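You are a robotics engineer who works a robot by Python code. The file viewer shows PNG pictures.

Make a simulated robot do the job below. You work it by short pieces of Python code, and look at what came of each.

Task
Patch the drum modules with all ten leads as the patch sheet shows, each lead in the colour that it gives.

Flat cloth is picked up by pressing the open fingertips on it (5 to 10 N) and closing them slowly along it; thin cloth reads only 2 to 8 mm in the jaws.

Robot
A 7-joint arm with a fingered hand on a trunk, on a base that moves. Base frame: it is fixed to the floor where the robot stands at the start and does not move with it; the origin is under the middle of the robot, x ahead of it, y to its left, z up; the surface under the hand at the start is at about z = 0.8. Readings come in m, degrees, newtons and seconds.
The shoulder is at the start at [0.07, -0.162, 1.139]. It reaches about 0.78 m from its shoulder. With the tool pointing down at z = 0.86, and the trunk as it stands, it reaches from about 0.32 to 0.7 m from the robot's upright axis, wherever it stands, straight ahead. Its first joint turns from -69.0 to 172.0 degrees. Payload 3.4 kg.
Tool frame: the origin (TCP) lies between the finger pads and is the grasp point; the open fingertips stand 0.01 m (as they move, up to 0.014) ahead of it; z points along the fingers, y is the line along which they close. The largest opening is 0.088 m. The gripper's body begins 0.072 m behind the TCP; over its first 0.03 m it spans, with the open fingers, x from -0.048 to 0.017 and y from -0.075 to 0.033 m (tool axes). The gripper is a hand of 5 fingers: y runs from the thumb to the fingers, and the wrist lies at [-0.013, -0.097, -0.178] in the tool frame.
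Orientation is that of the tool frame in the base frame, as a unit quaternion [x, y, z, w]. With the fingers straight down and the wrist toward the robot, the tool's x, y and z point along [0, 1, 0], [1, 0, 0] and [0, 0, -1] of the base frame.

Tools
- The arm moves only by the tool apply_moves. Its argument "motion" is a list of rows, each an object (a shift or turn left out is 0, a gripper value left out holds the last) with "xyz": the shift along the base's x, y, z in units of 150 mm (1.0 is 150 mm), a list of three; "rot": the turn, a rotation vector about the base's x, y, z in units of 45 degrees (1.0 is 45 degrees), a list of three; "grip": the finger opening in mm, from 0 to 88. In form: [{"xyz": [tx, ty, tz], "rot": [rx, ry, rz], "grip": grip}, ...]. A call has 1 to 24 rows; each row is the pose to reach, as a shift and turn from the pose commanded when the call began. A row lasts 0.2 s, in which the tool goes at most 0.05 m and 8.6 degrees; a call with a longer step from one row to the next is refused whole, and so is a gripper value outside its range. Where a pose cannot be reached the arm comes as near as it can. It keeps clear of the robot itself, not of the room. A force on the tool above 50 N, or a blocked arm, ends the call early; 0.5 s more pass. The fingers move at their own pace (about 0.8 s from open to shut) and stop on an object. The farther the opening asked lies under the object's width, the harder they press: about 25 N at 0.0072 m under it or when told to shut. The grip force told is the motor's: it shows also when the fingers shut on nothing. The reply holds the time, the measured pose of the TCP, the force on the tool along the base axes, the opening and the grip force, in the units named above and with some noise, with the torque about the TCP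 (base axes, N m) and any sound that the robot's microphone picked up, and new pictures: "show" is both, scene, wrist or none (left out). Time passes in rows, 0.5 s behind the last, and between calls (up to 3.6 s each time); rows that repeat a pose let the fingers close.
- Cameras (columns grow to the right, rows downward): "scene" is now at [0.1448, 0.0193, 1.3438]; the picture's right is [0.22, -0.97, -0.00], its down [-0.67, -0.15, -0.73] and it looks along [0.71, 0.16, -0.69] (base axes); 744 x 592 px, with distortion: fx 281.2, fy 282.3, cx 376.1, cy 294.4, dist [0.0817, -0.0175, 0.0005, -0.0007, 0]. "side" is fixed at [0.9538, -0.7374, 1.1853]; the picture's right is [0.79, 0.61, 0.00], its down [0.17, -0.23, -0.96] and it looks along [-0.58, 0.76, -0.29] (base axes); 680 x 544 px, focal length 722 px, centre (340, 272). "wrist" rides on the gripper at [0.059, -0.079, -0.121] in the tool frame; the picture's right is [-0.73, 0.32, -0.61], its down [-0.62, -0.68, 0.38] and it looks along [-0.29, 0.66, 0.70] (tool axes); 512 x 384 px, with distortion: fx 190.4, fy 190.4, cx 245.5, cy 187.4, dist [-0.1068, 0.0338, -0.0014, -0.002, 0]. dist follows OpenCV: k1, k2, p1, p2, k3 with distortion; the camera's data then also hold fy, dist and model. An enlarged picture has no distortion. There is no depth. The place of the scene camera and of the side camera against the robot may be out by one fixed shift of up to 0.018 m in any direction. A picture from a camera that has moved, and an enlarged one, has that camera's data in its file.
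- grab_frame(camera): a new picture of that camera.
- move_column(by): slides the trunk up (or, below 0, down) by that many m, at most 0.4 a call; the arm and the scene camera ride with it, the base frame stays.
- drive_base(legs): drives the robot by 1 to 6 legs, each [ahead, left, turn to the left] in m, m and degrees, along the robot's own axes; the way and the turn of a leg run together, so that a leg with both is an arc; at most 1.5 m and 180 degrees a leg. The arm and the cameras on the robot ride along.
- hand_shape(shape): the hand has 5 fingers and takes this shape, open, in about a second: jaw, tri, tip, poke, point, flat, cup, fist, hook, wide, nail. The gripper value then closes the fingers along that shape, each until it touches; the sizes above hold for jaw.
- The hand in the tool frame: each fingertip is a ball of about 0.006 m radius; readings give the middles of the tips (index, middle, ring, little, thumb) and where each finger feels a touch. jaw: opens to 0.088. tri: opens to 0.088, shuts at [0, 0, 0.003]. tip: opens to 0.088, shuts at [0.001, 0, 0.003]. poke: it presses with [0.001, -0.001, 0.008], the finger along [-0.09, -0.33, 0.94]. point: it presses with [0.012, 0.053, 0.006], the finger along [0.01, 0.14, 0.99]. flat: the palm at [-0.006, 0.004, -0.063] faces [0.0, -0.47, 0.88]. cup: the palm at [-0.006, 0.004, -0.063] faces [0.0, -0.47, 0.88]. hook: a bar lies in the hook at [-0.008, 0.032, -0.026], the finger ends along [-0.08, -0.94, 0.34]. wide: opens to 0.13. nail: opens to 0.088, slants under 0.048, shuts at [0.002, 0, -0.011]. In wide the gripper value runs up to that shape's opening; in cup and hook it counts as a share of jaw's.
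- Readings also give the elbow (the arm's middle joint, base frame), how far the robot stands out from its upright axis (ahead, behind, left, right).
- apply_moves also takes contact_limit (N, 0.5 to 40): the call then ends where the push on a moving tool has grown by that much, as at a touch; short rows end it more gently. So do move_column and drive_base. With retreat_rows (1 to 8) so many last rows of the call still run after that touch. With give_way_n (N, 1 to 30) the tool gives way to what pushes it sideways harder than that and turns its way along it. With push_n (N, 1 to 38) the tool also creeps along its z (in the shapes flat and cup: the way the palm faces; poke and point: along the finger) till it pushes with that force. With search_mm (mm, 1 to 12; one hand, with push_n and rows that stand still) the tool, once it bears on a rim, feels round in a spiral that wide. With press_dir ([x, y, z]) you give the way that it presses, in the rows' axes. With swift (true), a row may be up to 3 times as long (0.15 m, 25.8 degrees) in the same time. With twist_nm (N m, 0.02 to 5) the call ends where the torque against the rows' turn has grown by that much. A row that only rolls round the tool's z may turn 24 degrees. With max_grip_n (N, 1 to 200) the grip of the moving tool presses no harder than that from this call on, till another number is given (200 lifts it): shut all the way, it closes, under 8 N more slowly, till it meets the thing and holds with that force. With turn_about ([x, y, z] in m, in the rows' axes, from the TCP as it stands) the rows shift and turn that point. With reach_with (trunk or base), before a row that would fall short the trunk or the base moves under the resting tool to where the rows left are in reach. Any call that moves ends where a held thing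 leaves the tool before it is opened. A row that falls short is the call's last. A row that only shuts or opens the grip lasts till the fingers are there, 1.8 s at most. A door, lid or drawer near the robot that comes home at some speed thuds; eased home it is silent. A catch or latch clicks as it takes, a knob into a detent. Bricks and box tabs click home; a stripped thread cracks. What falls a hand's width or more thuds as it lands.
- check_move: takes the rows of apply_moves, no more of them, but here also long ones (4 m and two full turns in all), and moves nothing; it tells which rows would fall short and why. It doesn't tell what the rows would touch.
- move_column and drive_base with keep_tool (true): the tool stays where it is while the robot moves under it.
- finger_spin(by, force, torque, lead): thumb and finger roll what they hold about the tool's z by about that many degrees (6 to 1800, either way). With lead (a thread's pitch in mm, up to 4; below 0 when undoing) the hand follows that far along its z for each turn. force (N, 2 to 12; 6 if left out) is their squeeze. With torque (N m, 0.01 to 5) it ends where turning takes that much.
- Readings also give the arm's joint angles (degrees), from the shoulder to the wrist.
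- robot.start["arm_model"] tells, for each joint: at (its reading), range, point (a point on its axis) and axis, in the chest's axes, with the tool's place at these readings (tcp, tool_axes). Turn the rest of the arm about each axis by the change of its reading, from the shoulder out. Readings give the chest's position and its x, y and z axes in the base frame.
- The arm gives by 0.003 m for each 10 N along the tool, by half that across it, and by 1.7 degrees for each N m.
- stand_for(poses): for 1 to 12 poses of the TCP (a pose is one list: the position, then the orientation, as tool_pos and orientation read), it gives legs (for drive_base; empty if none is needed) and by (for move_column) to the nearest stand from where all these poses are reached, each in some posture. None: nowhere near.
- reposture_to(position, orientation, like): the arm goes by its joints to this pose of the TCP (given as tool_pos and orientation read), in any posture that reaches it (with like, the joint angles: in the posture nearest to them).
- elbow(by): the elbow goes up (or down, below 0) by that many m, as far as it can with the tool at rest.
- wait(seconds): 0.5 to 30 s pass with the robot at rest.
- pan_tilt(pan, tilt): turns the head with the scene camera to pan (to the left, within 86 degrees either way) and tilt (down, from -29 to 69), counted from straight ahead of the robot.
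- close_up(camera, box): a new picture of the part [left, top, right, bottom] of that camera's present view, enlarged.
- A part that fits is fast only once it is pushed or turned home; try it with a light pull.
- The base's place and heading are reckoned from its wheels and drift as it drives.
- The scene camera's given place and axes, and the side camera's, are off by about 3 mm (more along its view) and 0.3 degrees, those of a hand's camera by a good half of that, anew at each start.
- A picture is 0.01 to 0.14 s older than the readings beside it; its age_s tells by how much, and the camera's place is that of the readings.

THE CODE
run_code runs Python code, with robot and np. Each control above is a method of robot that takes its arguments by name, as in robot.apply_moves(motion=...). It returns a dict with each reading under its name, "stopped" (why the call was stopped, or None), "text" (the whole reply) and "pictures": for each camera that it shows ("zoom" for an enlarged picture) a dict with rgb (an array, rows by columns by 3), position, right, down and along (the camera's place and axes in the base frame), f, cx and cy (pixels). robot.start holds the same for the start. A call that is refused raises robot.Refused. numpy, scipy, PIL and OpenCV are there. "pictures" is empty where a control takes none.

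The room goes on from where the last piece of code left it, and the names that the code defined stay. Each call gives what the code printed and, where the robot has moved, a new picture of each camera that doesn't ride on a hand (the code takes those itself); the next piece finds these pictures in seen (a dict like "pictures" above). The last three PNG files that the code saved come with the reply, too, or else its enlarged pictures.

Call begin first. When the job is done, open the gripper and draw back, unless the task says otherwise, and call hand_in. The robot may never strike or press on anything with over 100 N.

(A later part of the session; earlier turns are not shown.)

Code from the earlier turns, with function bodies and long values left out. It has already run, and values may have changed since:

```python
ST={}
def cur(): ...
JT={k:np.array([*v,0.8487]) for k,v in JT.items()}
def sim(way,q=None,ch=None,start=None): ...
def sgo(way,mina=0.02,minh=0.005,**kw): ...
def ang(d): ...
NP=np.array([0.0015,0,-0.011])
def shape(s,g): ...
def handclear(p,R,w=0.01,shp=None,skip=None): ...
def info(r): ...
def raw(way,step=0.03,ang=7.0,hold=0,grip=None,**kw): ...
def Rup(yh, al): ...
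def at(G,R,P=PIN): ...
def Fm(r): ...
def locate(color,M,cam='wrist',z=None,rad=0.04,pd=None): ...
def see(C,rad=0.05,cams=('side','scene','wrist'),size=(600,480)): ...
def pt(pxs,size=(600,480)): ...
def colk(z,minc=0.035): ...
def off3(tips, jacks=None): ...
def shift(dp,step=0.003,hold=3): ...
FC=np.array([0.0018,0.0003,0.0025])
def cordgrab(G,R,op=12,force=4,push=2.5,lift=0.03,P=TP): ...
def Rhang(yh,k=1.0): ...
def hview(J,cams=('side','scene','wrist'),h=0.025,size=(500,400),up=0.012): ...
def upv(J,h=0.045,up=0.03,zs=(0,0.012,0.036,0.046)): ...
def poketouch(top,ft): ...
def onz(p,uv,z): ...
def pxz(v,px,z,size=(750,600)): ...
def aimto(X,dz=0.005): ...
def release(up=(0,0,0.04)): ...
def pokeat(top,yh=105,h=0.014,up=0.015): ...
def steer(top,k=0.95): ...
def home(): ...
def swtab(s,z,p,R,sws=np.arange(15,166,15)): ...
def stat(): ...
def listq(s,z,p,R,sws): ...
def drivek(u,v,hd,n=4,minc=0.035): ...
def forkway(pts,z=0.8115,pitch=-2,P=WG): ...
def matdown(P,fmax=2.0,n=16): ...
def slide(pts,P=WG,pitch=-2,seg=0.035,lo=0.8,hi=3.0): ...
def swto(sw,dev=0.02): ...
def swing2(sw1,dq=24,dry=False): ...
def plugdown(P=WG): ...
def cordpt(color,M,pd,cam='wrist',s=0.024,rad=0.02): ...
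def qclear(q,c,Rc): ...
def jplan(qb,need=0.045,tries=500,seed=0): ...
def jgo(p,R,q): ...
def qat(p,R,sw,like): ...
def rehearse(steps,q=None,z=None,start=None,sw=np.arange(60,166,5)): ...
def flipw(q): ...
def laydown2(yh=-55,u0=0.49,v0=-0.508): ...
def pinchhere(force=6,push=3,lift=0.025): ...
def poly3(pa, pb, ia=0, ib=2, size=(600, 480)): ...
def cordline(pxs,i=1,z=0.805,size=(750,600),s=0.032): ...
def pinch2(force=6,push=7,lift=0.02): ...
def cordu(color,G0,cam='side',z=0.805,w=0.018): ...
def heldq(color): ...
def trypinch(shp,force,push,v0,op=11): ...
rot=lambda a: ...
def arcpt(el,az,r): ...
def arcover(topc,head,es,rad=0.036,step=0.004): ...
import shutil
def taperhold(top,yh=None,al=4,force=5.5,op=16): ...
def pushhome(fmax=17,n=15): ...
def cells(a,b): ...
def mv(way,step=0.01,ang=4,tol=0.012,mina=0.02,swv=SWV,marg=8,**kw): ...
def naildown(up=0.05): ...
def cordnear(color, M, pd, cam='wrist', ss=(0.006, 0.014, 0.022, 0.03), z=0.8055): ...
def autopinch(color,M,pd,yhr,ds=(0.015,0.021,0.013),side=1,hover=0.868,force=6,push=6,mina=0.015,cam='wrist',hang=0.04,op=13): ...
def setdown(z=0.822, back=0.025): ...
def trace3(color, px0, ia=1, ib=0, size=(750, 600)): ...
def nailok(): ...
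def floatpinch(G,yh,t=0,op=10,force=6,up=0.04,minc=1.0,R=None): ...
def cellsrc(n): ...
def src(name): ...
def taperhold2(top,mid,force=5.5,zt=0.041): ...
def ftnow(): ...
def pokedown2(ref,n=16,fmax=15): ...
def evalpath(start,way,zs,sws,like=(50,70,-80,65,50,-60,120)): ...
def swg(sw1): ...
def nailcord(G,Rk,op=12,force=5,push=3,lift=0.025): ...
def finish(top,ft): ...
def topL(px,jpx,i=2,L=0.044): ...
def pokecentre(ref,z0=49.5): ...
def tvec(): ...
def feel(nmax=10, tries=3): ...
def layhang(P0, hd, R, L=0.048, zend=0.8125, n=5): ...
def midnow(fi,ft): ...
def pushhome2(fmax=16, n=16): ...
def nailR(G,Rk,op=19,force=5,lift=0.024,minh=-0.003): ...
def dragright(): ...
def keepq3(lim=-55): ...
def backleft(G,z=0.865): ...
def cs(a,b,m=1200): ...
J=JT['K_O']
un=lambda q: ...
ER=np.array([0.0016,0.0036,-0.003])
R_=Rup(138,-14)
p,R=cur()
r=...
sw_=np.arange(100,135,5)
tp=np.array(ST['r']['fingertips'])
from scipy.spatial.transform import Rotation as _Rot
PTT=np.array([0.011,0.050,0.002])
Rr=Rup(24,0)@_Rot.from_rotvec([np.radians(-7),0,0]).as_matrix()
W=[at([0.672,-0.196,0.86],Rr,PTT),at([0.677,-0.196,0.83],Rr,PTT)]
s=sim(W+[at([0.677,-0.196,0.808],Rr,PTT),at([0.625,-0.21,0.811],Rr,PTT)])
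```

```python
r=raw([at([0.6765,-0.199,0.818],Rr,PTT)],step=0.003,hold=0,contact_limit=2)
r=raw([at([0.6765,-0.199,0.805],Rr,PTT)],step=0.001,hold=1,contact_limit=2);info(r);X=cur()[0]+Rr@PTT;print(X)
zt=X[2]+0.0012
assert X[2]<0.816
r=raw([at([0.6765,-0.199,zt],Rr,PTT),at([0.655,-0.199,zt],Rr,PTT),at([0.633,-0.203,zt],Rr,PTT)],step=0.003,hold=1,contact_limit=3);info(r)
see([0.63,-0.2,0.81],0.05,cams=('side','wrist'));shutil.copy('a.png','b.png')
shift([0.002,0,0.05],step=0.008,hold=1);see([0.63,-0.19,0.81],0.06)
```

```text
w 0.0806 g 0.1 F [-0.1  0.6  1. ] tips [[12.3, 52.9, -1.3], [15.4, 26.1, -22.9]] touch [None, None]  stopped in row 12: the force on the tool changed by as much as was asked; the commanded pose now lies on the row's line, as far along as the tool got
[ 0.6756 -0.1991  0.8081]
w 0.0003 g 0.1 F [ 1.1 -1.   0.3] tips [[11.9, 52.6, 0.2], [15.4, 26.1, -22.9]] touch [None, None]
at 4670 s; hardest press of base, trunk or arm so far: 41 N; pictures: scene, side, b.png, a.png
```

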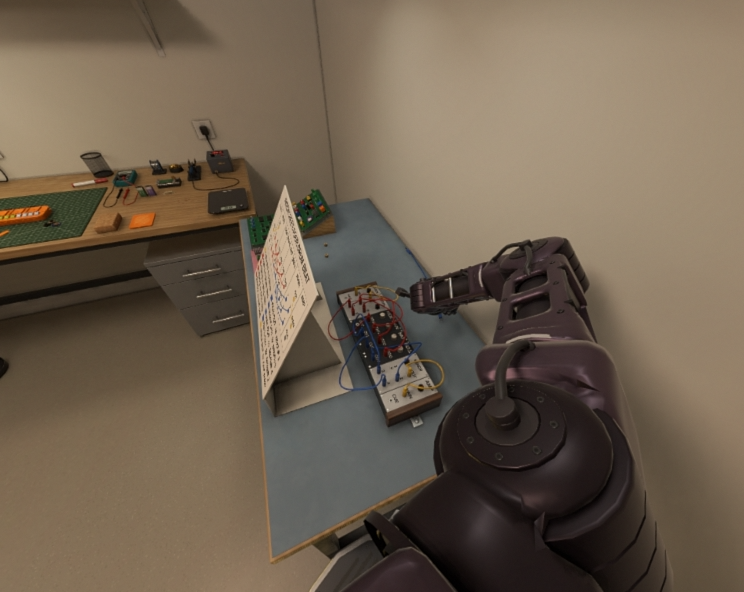

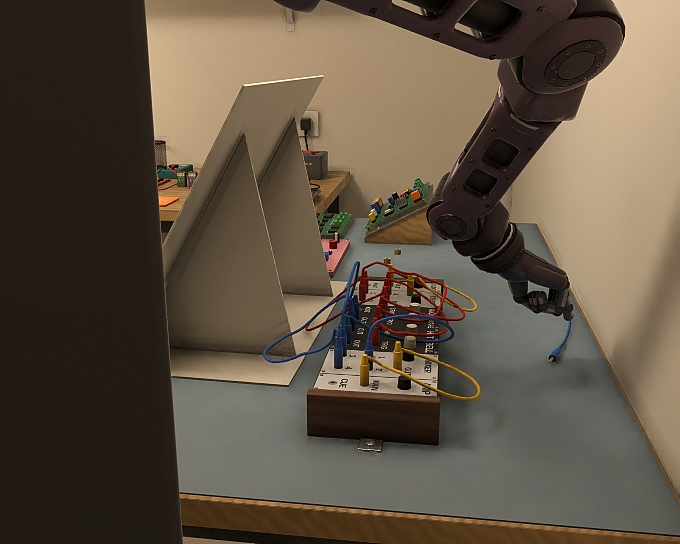

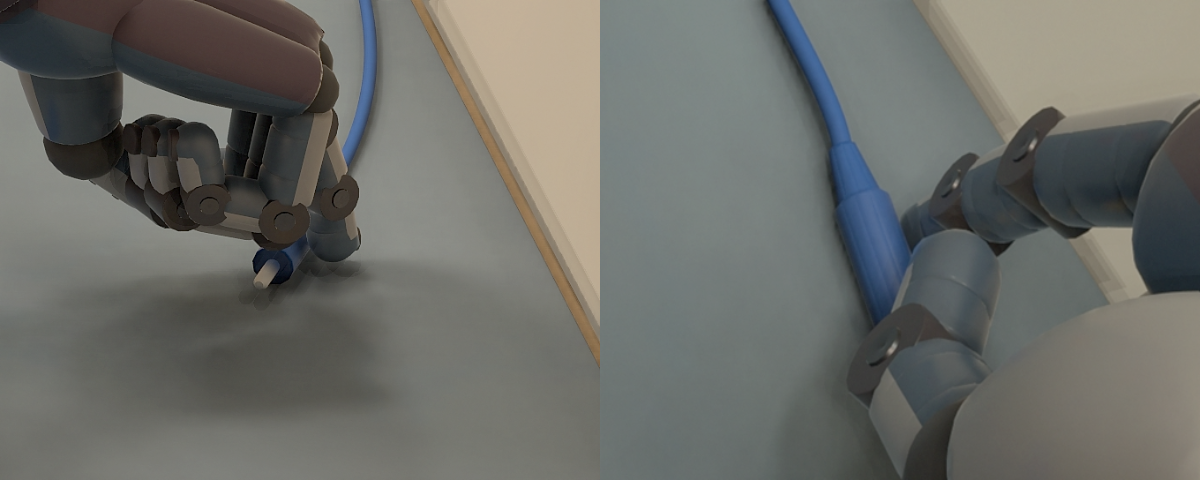

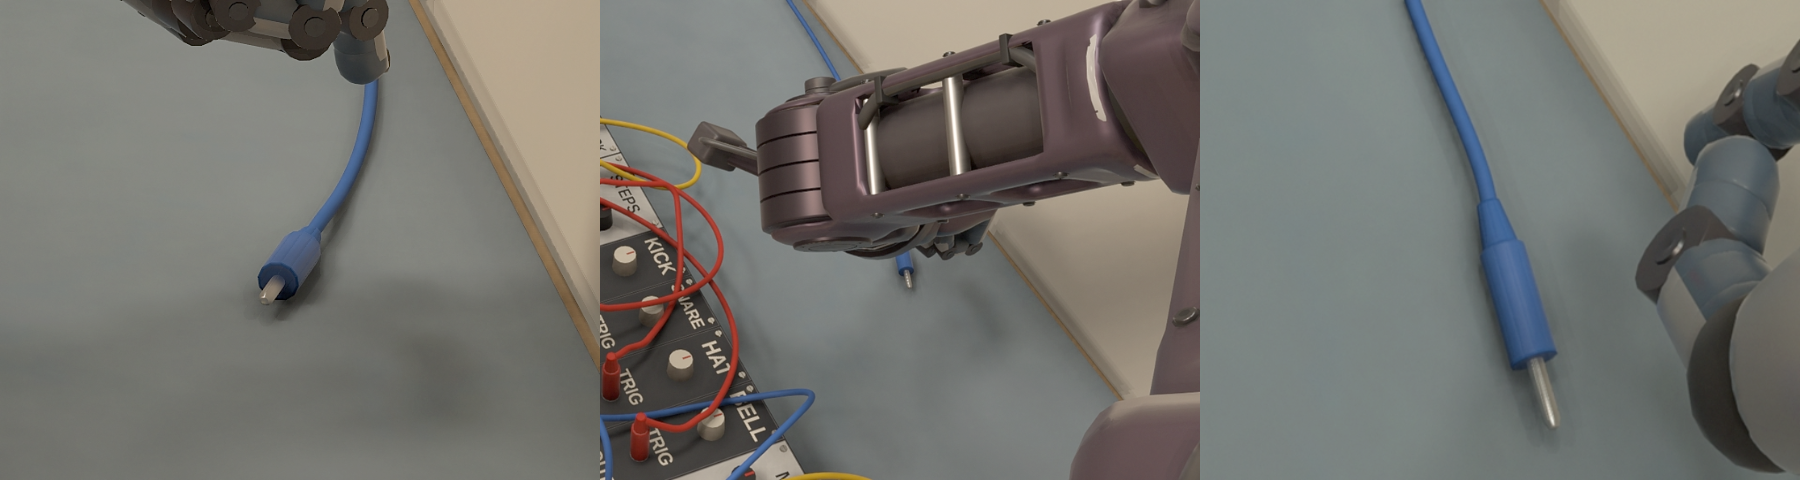

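```python
F,d,e,v=locate('b',np.array([0.622,-0.205,0.807]),'wrist',pd=245,rad=0.03);Tq=F-0.034*d;print(Tq)
S1=Tq-0.004*d+[0.016,0,0]
W=[at([S1[0],S1[1],0.84],Rr,PTT),at([S1[0],S1[1],0.818],Rr,PTT)];print(sim(W+[at([S1[0],S1[1],0.808],Rr,PTT)]))
sgo(W,step=0.006,quiet=True,contact_limit=2,minh=-0.002)
r=raw([at([S1[0],S1[1],zt],Rr,PTT),at([S1[0]-0.028,S1[1]-0.002,zt],Rr,PTT)],step=0.0025,hold=1,contact_limit=3);info(r)
shift([0.002,0,0.055],step=0.008,hold=1);shape('nail',20)
mv([at([0.605,-0.215,0.868],Rup(10,3),NP)],swv=np.arange(110,140,5),hold=2,marg=5);stat()
see([0.615,-0.2,0.81],0.05)
```

```text
plug mid [ 0.6261 -0.2019  0.807 ] ang -111.3 err 0.20
[ 0.6341 -0.1814  0.807 ]
{'q': array([ 47.,  62., -99.,  54.,  42., -50., 123.]), 'arm': 0.071, 'hand': 0.045, 'marg': 22, 'err': 0.0, 'jump': 8, 'sw': 129}
w 0.0003 g 0.0 F [-0.5 -0.  -0.5] tips [[11.9, 52.6, 0.2], [15.4, 26.1, -22.9]] touch [None, None]  
z 1.276 sw 120 clear [0.101 0.053] [53, 72, -94, 66, 53, -61, 124] [ 0.606 -0.217  0.857]
at 4683 s; hardest press of base, trunk or arm so far: 41 N; pictures: scene, side, a.png
```

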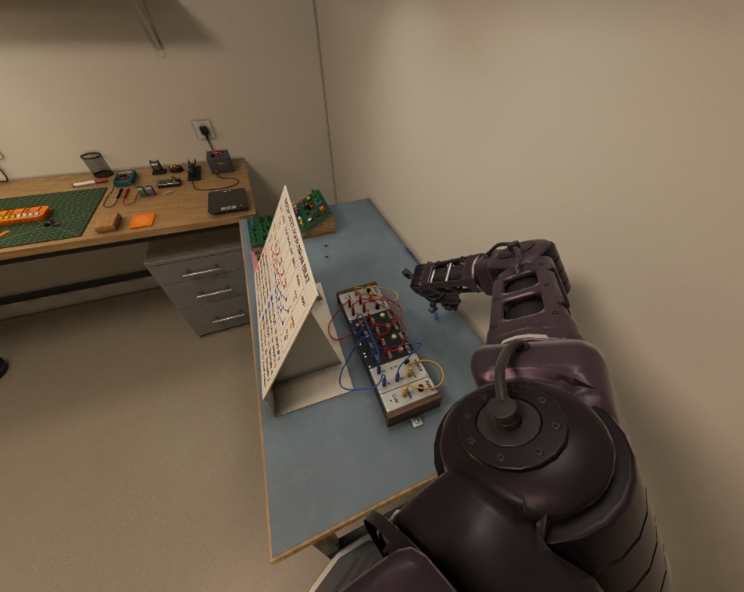

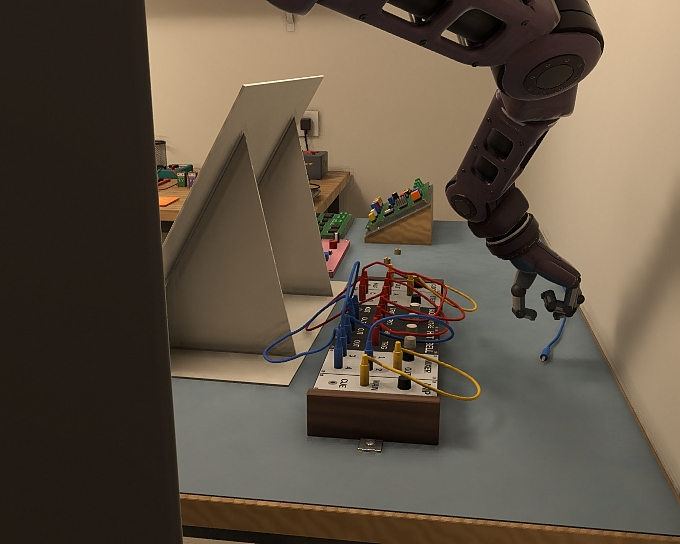

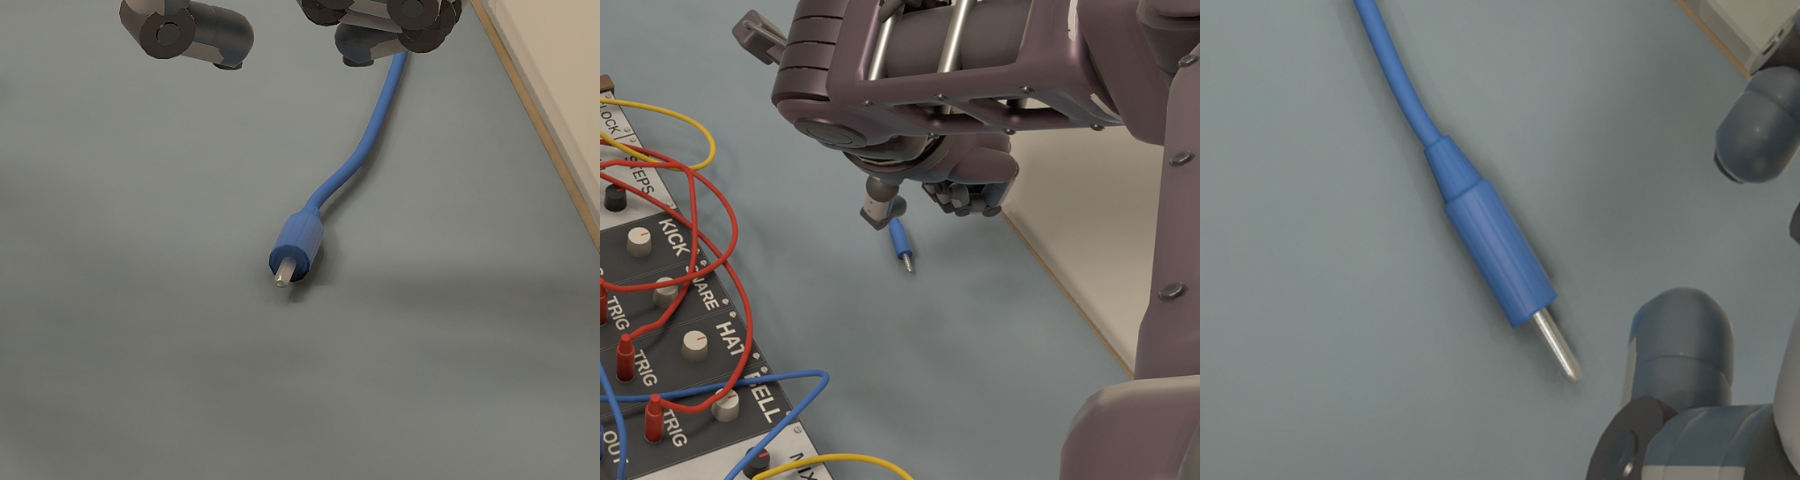

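```python
F,d,e,v=locate('b',np.array([0.614,-0.2,0.807]),'wrist',pd=255,rad=0.028);assert e<0.8;G=F-0.008*d
Rk=Rup(max(ang(d)%360-270+4,-6),2);print(ang(d),G,sim([at(G+[0,0,0.03],Rk,NP),at(G-[0,0,0.004],Rk,NP)]))
swg(127)
nailR(G,Rk,op=19,lift=0.014)
sw_=np.arange(105,140,5)
mv([at([0.60,-0.255,0.826],Rup(6,0),NP),at([0.588,-0.285,0.828],Rup(10,0),NP)],swv=sw_,marg=5);nailok();colk(1.35);stat()
mv([at([0.583,-0.36,0.83],Rup(14,0),NP)],swv=sw_);nailok();colk(1.40);swg(122);stat()
mv([at([0.584,-0.41,0.83],Rup(20,0),NP)]);nailok();colk(1.44);stat()
mv([at([0.586,-0.455,0.83],Rup(28,0),NP),at([0.58,-0.498,0.826],Rup(38,0),NP)],marg=10);nailok();stat()
see([0.59,-0.25,0.81],0.13,cams=('side','scene'))
```

```text
plug mid [ 0.6135 -0.2015  0.807 ] ang -106.0 err 0.19
-105.98611902598333 [ 0.6124 -0.2054  0.807 ] {'q': array([ 47.,  43., -90.,  10.,  71., -55., 107.]), 'arm': 0.073, 'hand': 0.033, 'marg': 8, 'err': 0.006, 'jump': 17, 'sw': -59}
touch [ 0.6135 -0.2067  0.8101] True
w 0.0045 g 5.4 F [-0.5 -0.3  0.3] tips [[3.0, 5.9, -10.1], [2.1, -10.9, -11.4]] touch [[1.1, 2.9, -6.4], [1.0, -6.3, -6.2]]  
w 0.0045 w 0.0046 z 1.351 sw 140 clear [0.095 0.059] [44, 61, -107, 59, 52, -50, 140] [ 0.588 -0.288  0.816]
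w 0.0023 z 1.401 sw 121 clear [0.096 0.061] [6, 58, -59, 65, 25, -56, 139] [ 0.584 -0.361  0.819]
w 0.0022 z 1.440 sw 130 clear [0.099 0.061] [-1, 54, -59, 62, 13, -50, 145] [ 0.583 -0.412  0.82 ]
w 0.0027 z 1.440 sw 158 clear [0.081 0.058] [-18, 55, -58, 73, -14, -48, 158] [ 0.582 -0.499  0.814]
at 4710 s; hardest press of base, trunk or arm so far: 41 N; pictures: scene, side, a.png
```

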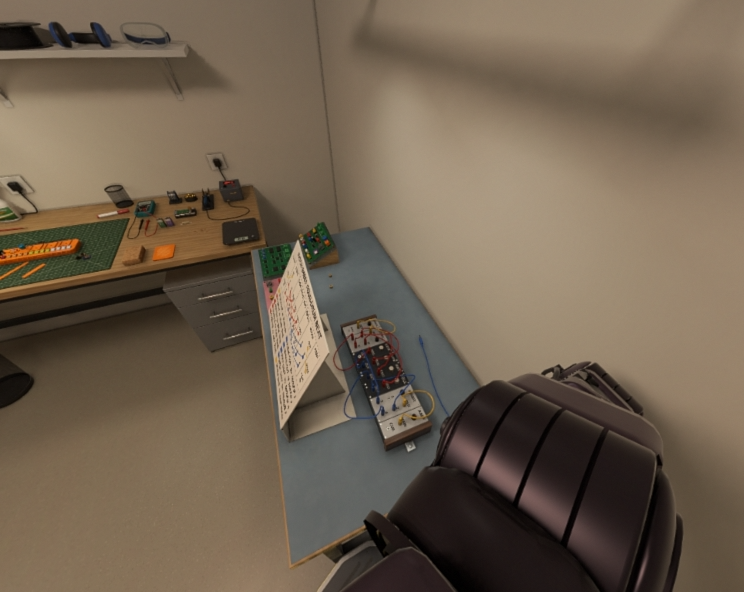

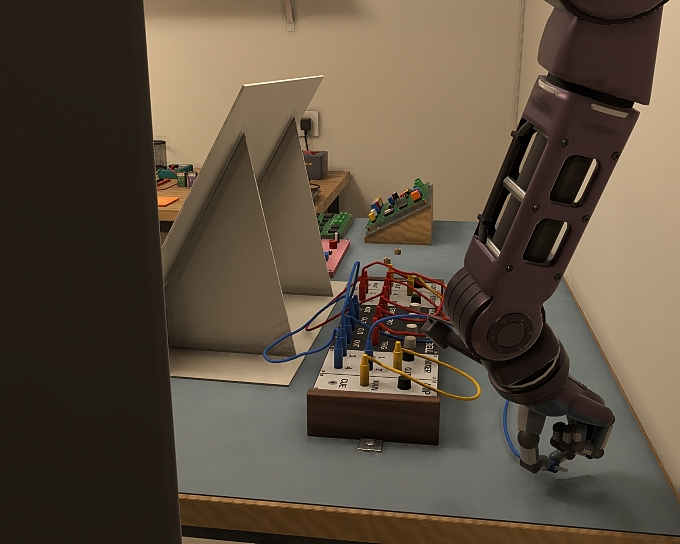

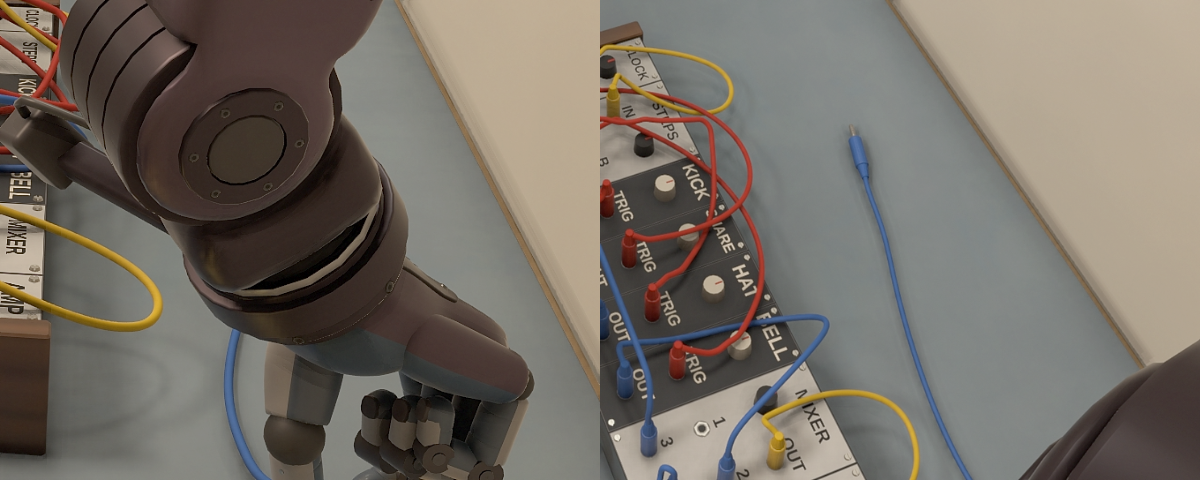

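```python
Tq=pxz(ST['vs'][1],(266,180),0.807,(600,480));print(Tq)
naildown(0.07)
backleft([Tq[0]-0.003,Tq[1]-0.008]);J=JT['K_O']
see([Tq[0],Tq[1],0.807],0.04)
```

```text
[ 0.5917 -0.1926  0.807 ]
down [ 0.5807 -0.4972  0.814 ]
z 1.402 sw 139 clear [0.065 0.072] [-4, 70, -62, 86, 15, -57, 150] [ 0.585 -0.411  0.855]
z 1.353 sw 126 clear [0.067 0.074] [5, 74, -59, 87, 30, -63, 141] [ 0.585 -0.351  0.854]
z 1.297 sw 114 clear [0.069 0.068] [15, 75, -55, 82, 39, -68, 130] [ 0.59  -0.28   0.855]
z 1.256 sw 123 clear [0.105 0.07 ] [66, 72, -109, 70, 56, -64, 130] [ 0.589 -0.212  0.853]
at 4733 s; hardest press of base, trunk or arm so far: 41 N; pictures: scene, side, a.png
```

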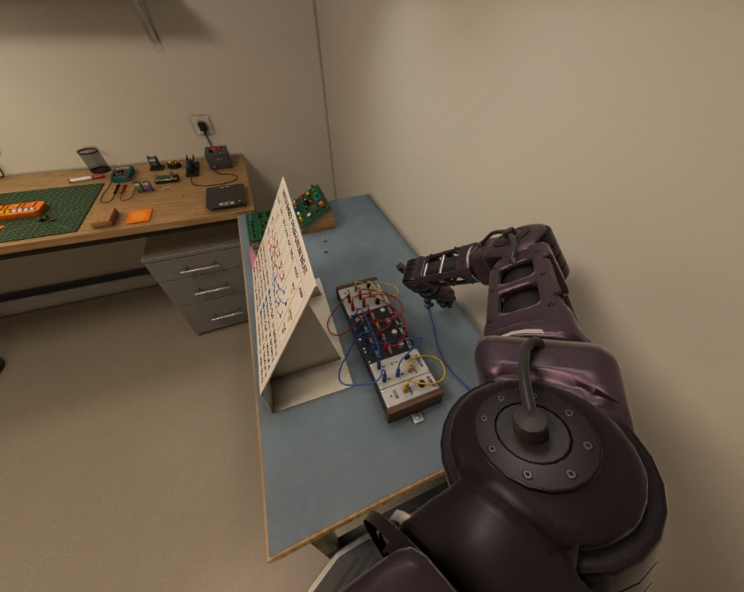

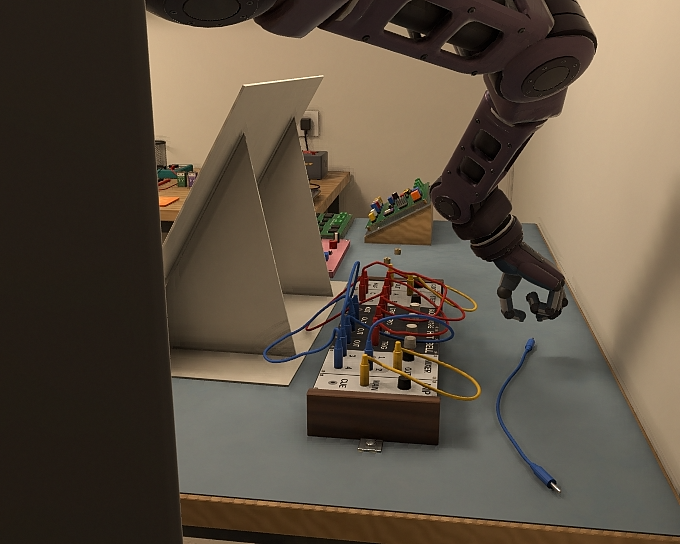

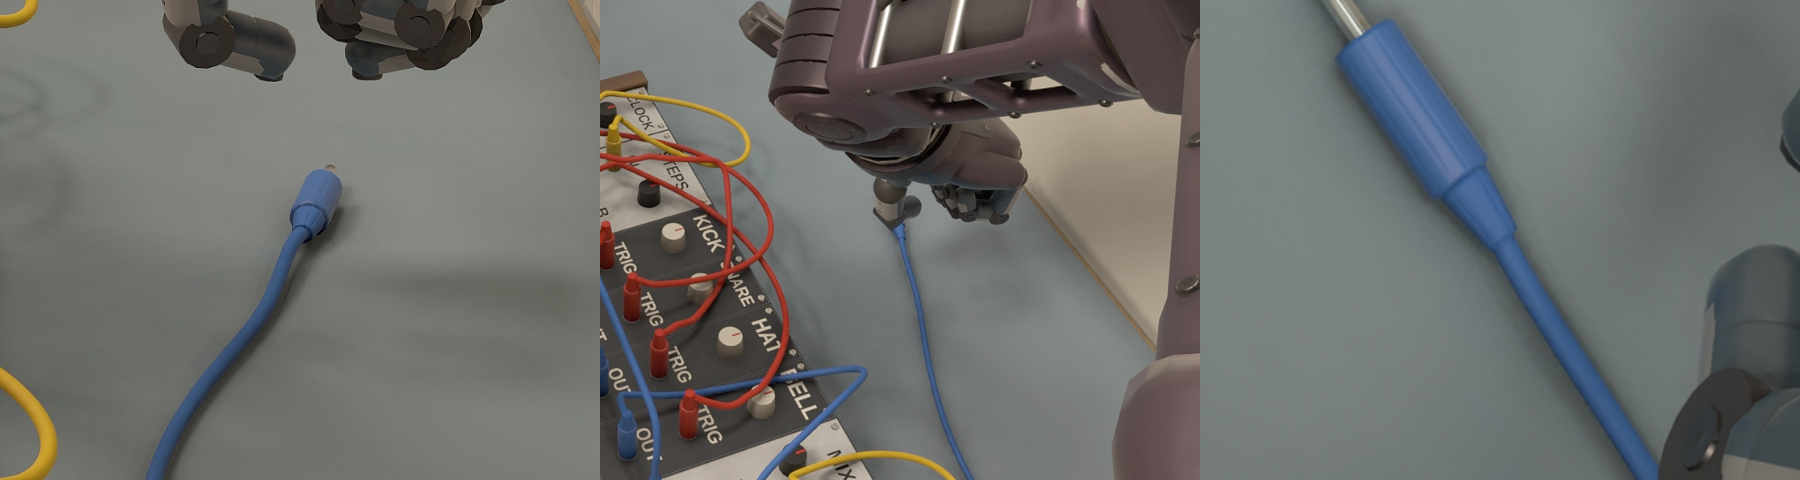

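```python
v=ST['vs'][2];Tq=pxz(v,(305,243),0.807,(600,480));K1=pxz(v,(350,333),0.8058,(600,480));dv=(K1-Tq)*[1,1,0];dv/=np.linalg.norm(dv);print(Tq,ang(dv))
G=Tq+0.0078*dv;Rk=Rup(max(ang(dv)+90,-4),3);print(sim([at([G[0],G[1],0.803],Rk,NP)]))
nailcord(G,Rk);a=heldq('b');print(a);assert a>100
p,R=ST['cmd'];X=p+R@NP;raw([at([X[0],X[1],0.868],R,NP)],step=0.006,hold=2);print(heldq('b'))
R2=Rup(135,-6)
CA=[at([0.588,-0.19,0.895],Rup(22,2),NP),at([0.58,-0.165,0.93],Rup(48,0),NP),at([0.565,-0.125,0.96],Rup(72,0),NP),at([0.52,-0.095,0.97],Rup(95,0),NP),at([0.44,-0.095,0.978],Rup(118,-4),NP),at([0.378,-0.125,0.985],R2,NP),at([0.374,-0.16,0.98],R2,NP)]
G1=J+[0,0,0.014]-R2@np.array([0.012,-0.001,0.048]);CB=[at([G1[0],G1[1]+0.004,0.955],R2,NP),at(G1+[0,0.002,0],R2,NP)]
s=sim(CA+CB);print(s);print(handclear(*at(G1-[0,0,0.027],R2,NP),0.0,'nail'))
see(cur()[0]+R@NP+[0,0.005,-0.022],0.04)
```

```text
[ 0.5901 -0.1933  0.807 ] -111.56203149359251
{'q': array([  56.,   54., -107.,   39.,   71.,  -59.,  125.]), 'arm': 0.068, 'hand': 0.032, 'marg': 19, 'err': 0.0, 'jump': 13, 'sw': 129}
touch [ 0.5867 -0.2015  0.8112] True
w 0.0113 g 0.1 F [-0.2 -0.1  1.2] tips [[2.5, 12.0, -9.6], [2.5, -11.4, -10.1]] touch [None, [-2.0, -7.3, -4.9]]  stopped in row 7: the force on the tool changed by as much as was asked; the commanded pose now lies on the row's line, as far along as the tool got
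w 0.0001 g 5.2 F [-0.1 -0.6  2.1] tips [[3.0, 5.5, -10.4], [2.1, -6.7, -10.8]] touch [[3.6, 5.7, -4.9], [-0.8, -2.5, -4.4]]  
w 0.0001 g 4.7 F [-0.3 -0.3 -0.1] tips [[3.0, 5.5, -10.4], [2.1, -6.7, -10.8]] touch [None, None]  
2211
5759
{'q': array([  70.,   72., -100.,   79.,   95.,  -23.,  -18.]), 'arm': 0.079, 'hand': 0.067, 'marg': 14, 'err': 0.0, 'jump': 13, 'sw': 111}
[(6.9, 'K_T', [2, -27, -13]), (9.0, 'D', [-11, 25, -23]), (17.8, 'S_T', [2, -28, -17])]
at 4744 s; hardest press of base, trunk or arm so far: 41 N; pictures: scene, side, a.png
```

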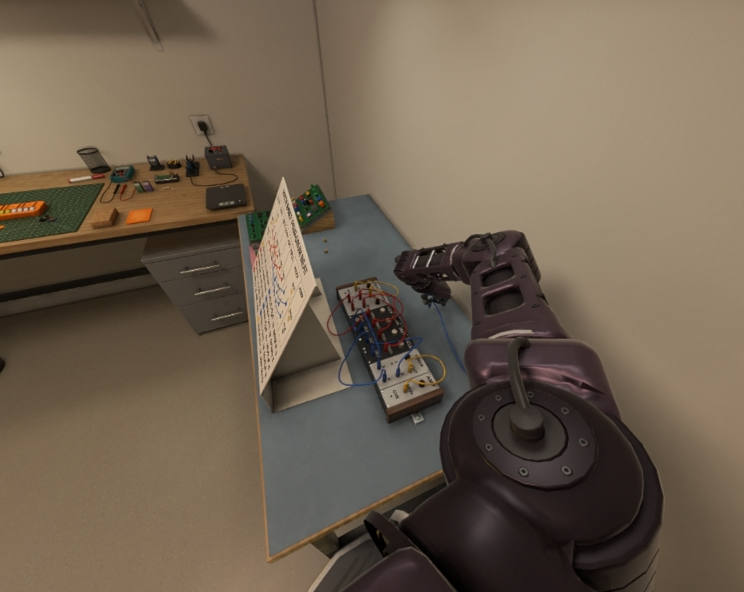

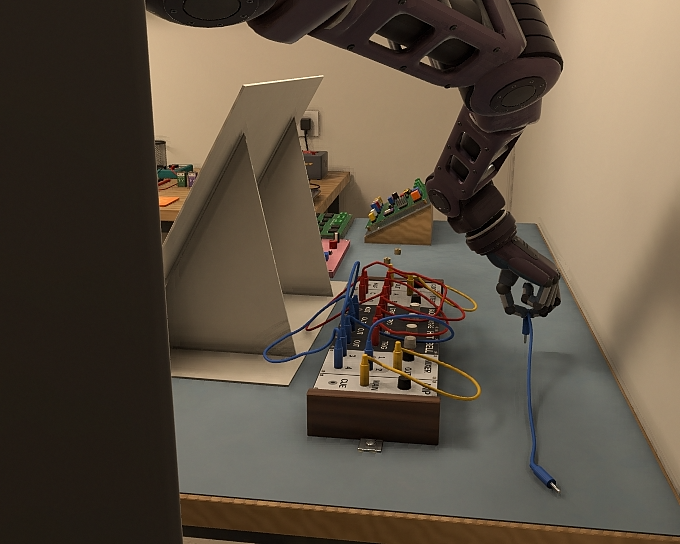

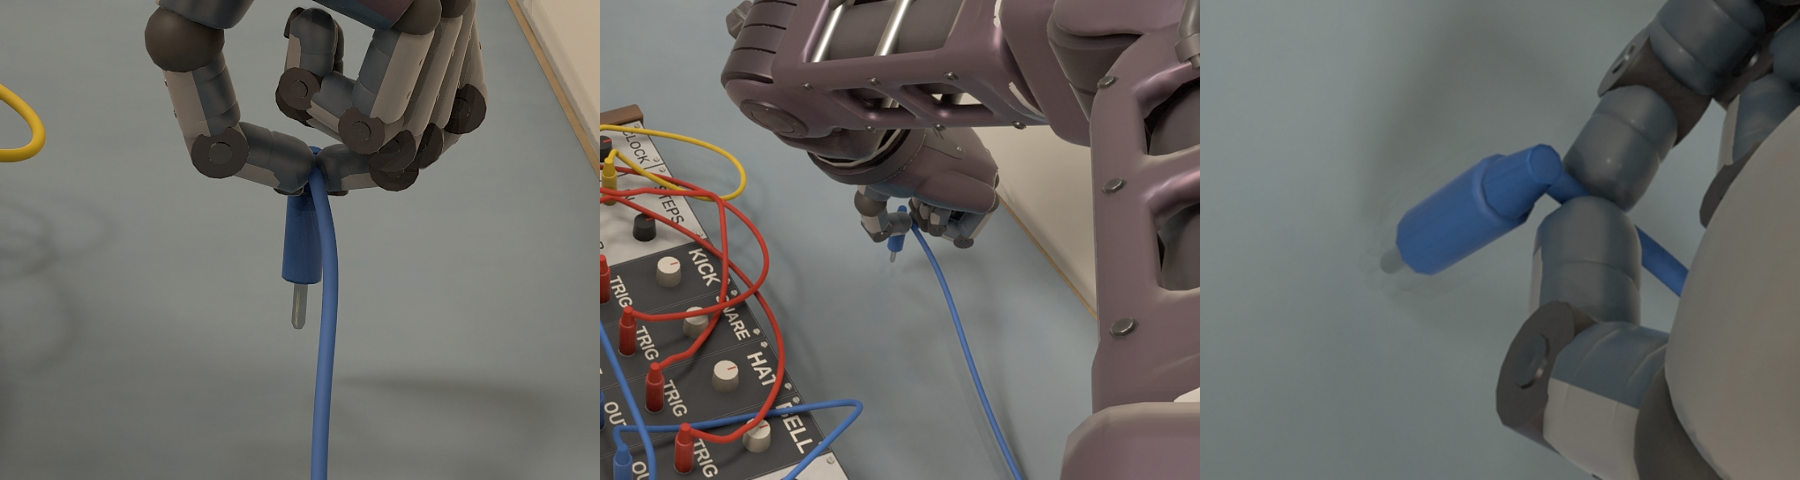

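```python
X,e=pt([(298,327),(892,262),(1385,268)]);p,R=cur();offN=(X-p-R@NP)@R;print(X,e,offN)
sgo(CA,step=0.012,ang=4,quiet=True);print(heldq('b'));stat()
G1=J+[0,0,0.045]-R2@np.array([0.012,-0.001,0.048])
sgo([at([G1[0],G1[1]+0.004,0.965],R2,NP),at(G1+[0,0.003,0],R2,NP)],step=0.006,hold=5,quiet=True,contact_limit=3);hview(J,h=0.06,up=0.045)
```

```text
[ 0.5877 -0.1892  0.8177] [1.  0.2 1.2] [0.0086 0.0001 0.0488]
3564
z 1.252 sw 103 clear [0.093 0.115] [79, 76, -98, 85, 93, -34, -16] [ 0.376 -0.157  0.968]
side [248 377] scene [259 321] wrist [165 229]
at 4758 s; hardest press of base, trunk or arm so far: 41 N; pictures: scene, side, a.png
```

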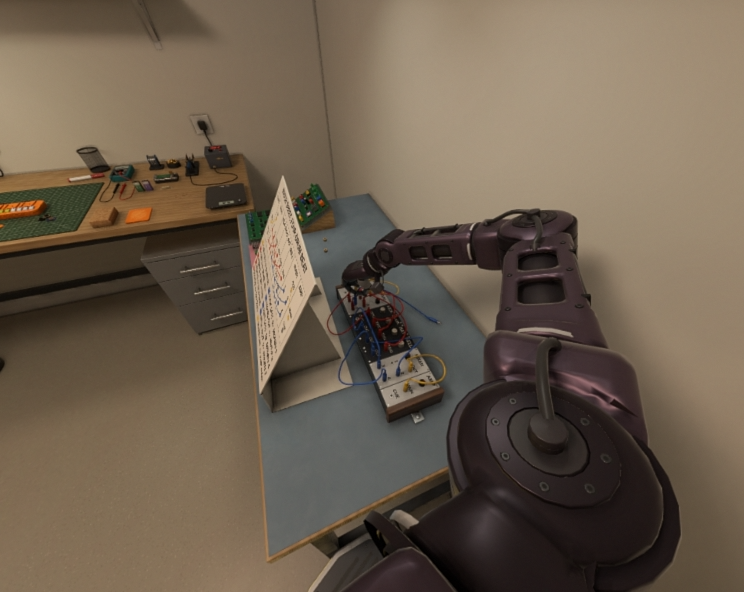

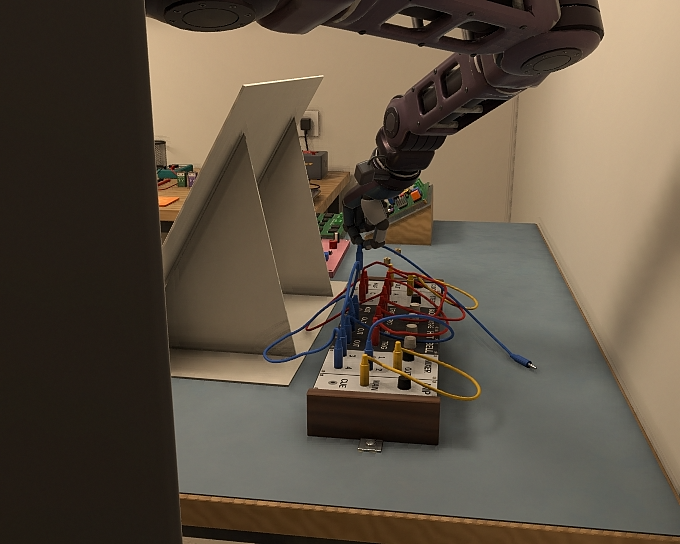

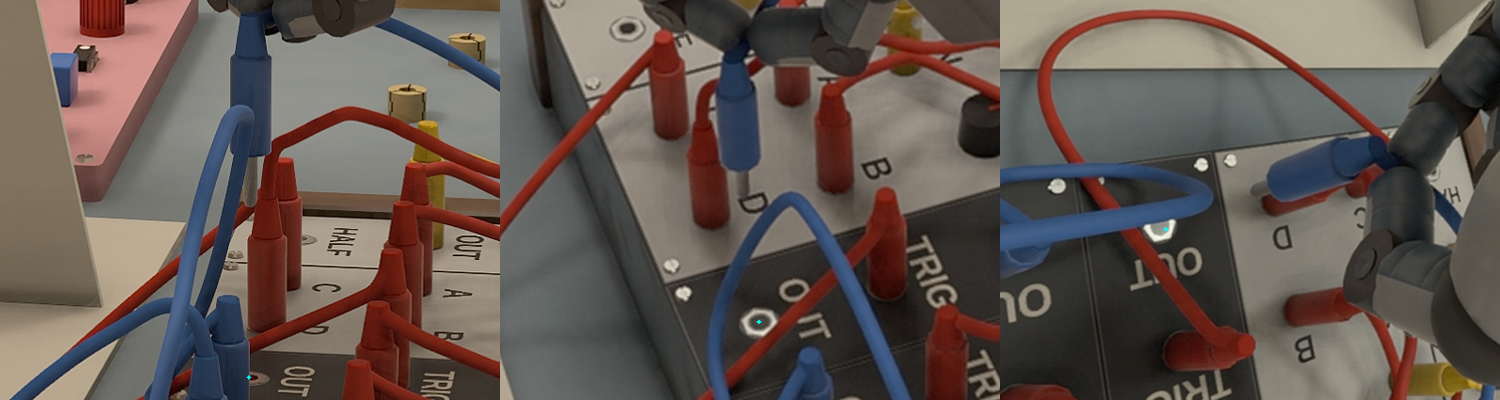

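```python
d=off3([(250,205),(243,197),(250,192)],[(256,379),(260,323),(160,229)])
shift([-d[0],-d[1]+0.001,0],step=0.002,hold=1);r=shift([0,0,0.016-d[2]],step=0.003,hold=1);r=shift([0,-0.001,-0.013],step=0.002,hold=5);info(ST['r']);hview(J,h=0.02,up=0.01)
```

```text
tip - jack [-1.7  2.9 43.6] [0.5 0.7 0.1]
w 0.0001 g 5.2 F [-0.  -0.2 -0.3] tips [[3.0, 5.5, -10.4], [2.1, -6.7, -10.8]] touch [None, None]  
side [249 318] scene [256 281] wrist [183 223]
at 4768 s; hardest press of base, trunk or arm so far: 41 N; pictures: scene, side, a.png
```

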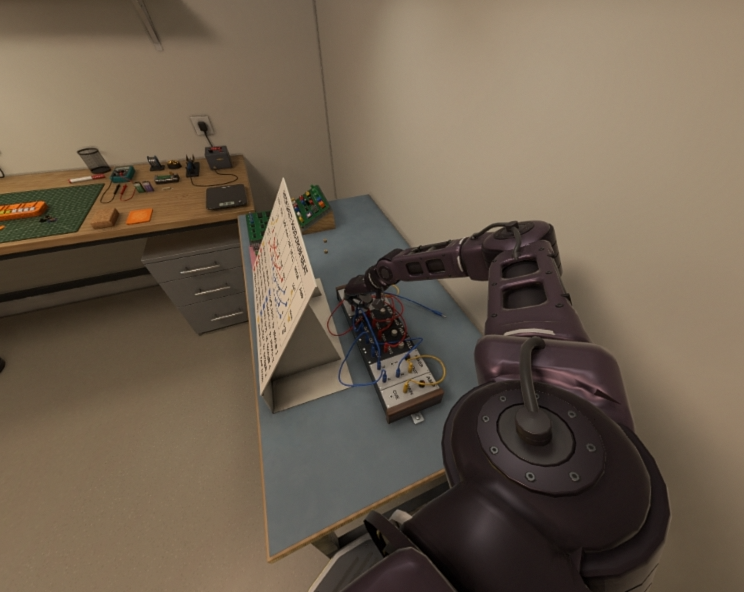

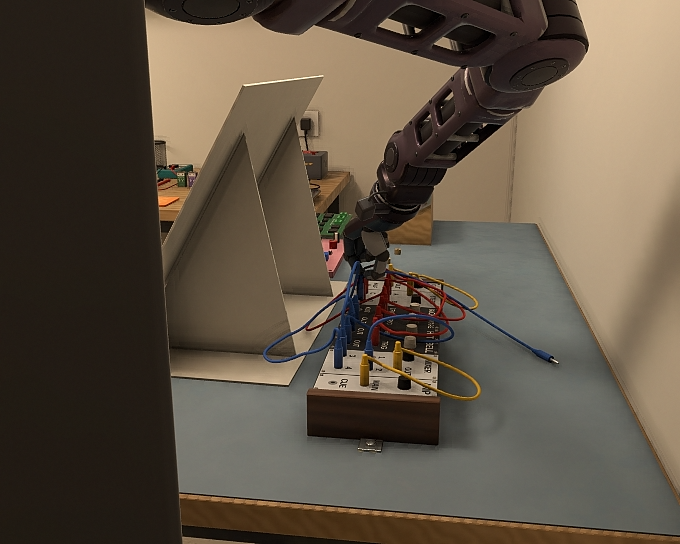

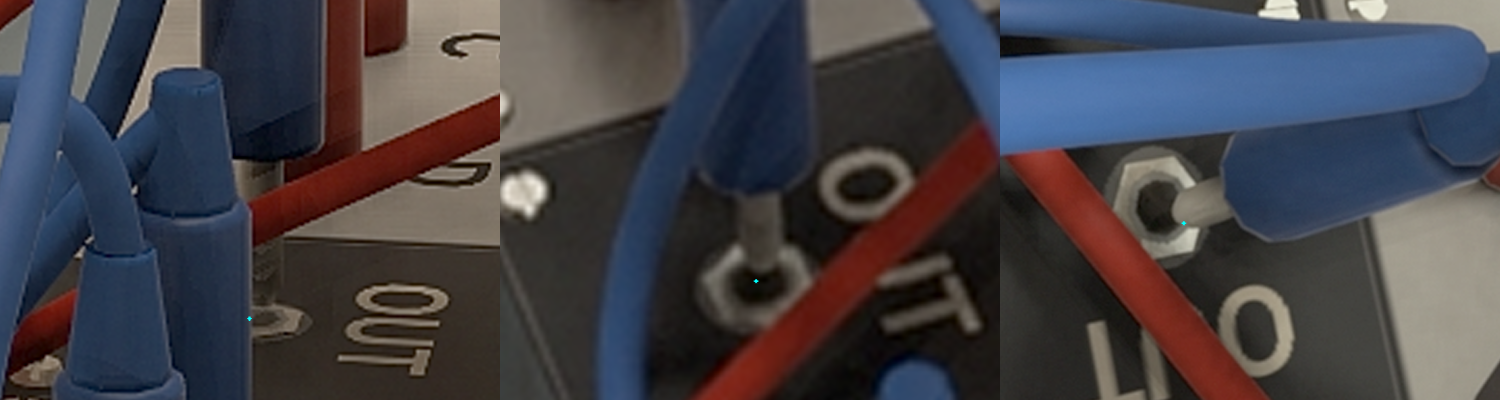

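```python
d=off3([(262,303),(262,270),(177,211)],[(257,320),(259,286),(158,206)])
assert np.hypot(d[0],d[1])<0.0015
p,R=ST['cmd'];p=p+[-d[0],-d[1],0];raw([(p,R)],hold=3);r=raw([(p+[0,0,-0.004-d[2]],R)],step=0.0015,hold=2);print(Fm(r).round(2))
for k in (1,2,3):
    r=raw([(p+[0,0,-0.004-d[2]-0.0015*k],R)],step=0.0008,hold=2);f=Fm(r);print(f.round(2))
    if f[2]>2.5: break
info(r);print((cur()[0]+R@NP-J).round(4));upv(J,h=0.04,up=0.03)
```

```text
tip - jack [0.5 0.8 1.2] [0.2 0.2 0.3]
[0.03 0.06 0.81]
[-0.18 -0.11  0.55]
[ 0.09 -0.16  1.16]
[-0.07  0.15  1.52]
w 0.0001 g 5.9 F [ 0.5 -0.4  2. ] tips [[3.0, 5.5, -10.4], [2.1, -6.7, -10.8]] touch [None, None]  
[0.0068 0.0065 0.0414]
side [248 377] scene [258 321] wrist [147 235]
at 4777 s; hardest press of base, trunk or arm so far: 41 N; pictures: scene, side, a.png
```

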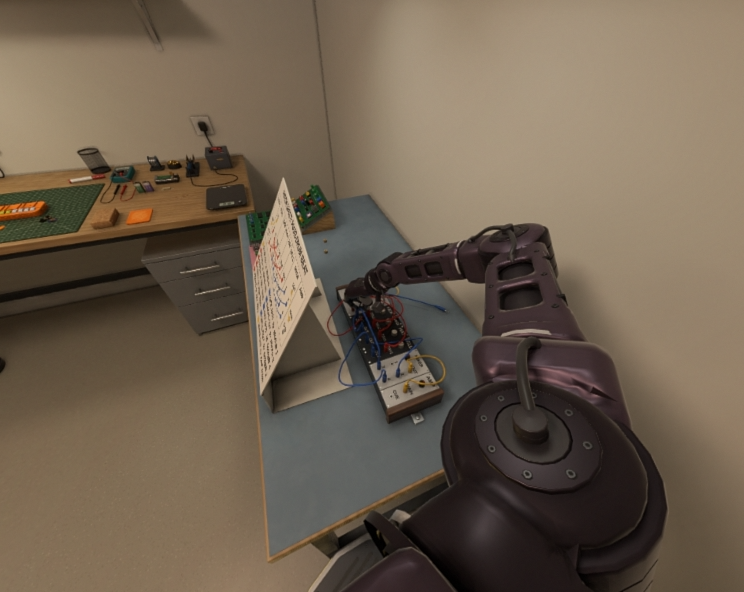

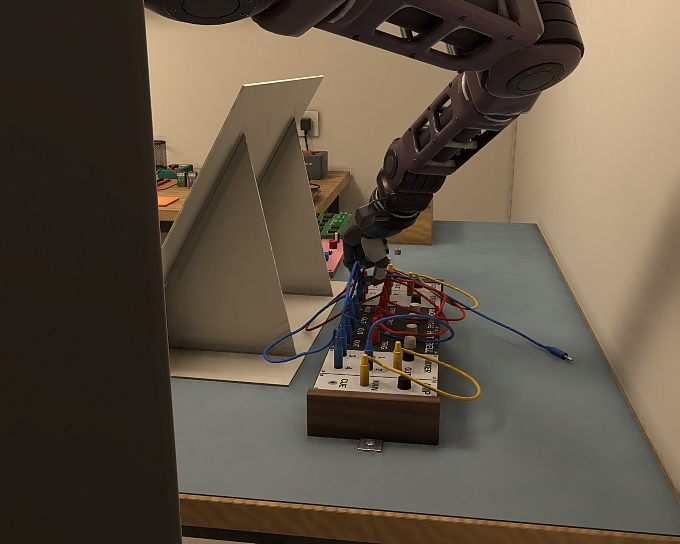

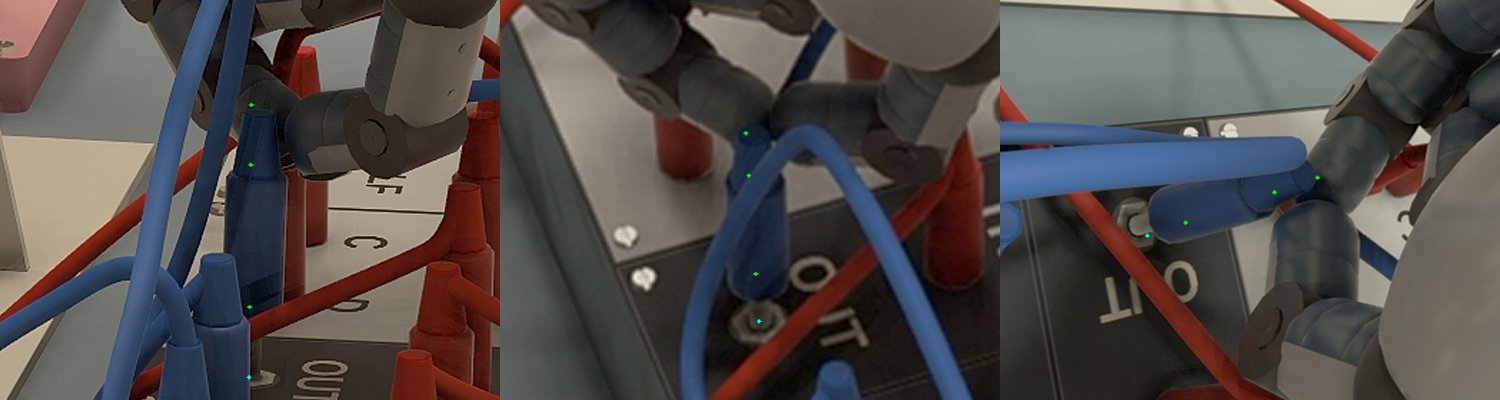

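```python
p,R=ST['cmd'];fs=[]
for k in range(1,8):
    r=raw([(p+[-0.00022*k,-0.00018*k,-0.0013*k],R)],step=0.0008,hold=2);f=Fm(r);fs.append(f[2]);print(f.round(2),r.get('touch'))
    if f[2]>3.8 or (k>1 and f[2]<max(fs)-1.3): break
print((cur()[0]+R@NP-J).round(4));upv(J,h=0.04,up=0.03)
```

```text
[0.41 0.53 2.07] None
[ 0.02 -0.07  1.67] None
[0.89 0.07 2.32] [None, None, None, None, [0.0074, -0.0031, -0.0077]]
[ 0.21 -0.3   3.15] [None, None, None, None, [0.0064, -0.0024, -0.0069]]
[0.53 0.12 3.18] [None, None, None, None, [0.0065, -0.0026, -0.0057]]
[ 0.94 -0.12  3.54] [None, None, None, None, [0.0064, -0.0032, -0.0067]]
[0.48 0.03 3.6 ] [None, None, None, None, [0.0073, -0.0033, -0.0054]]
[0.0031 0.0034 0.0352]
side [248 377] scene [259 321] wrist [143 234]
at 4783 s; hardest press of base, trunk or arm so far: 41 N; pictures: scene, side, a.png
```

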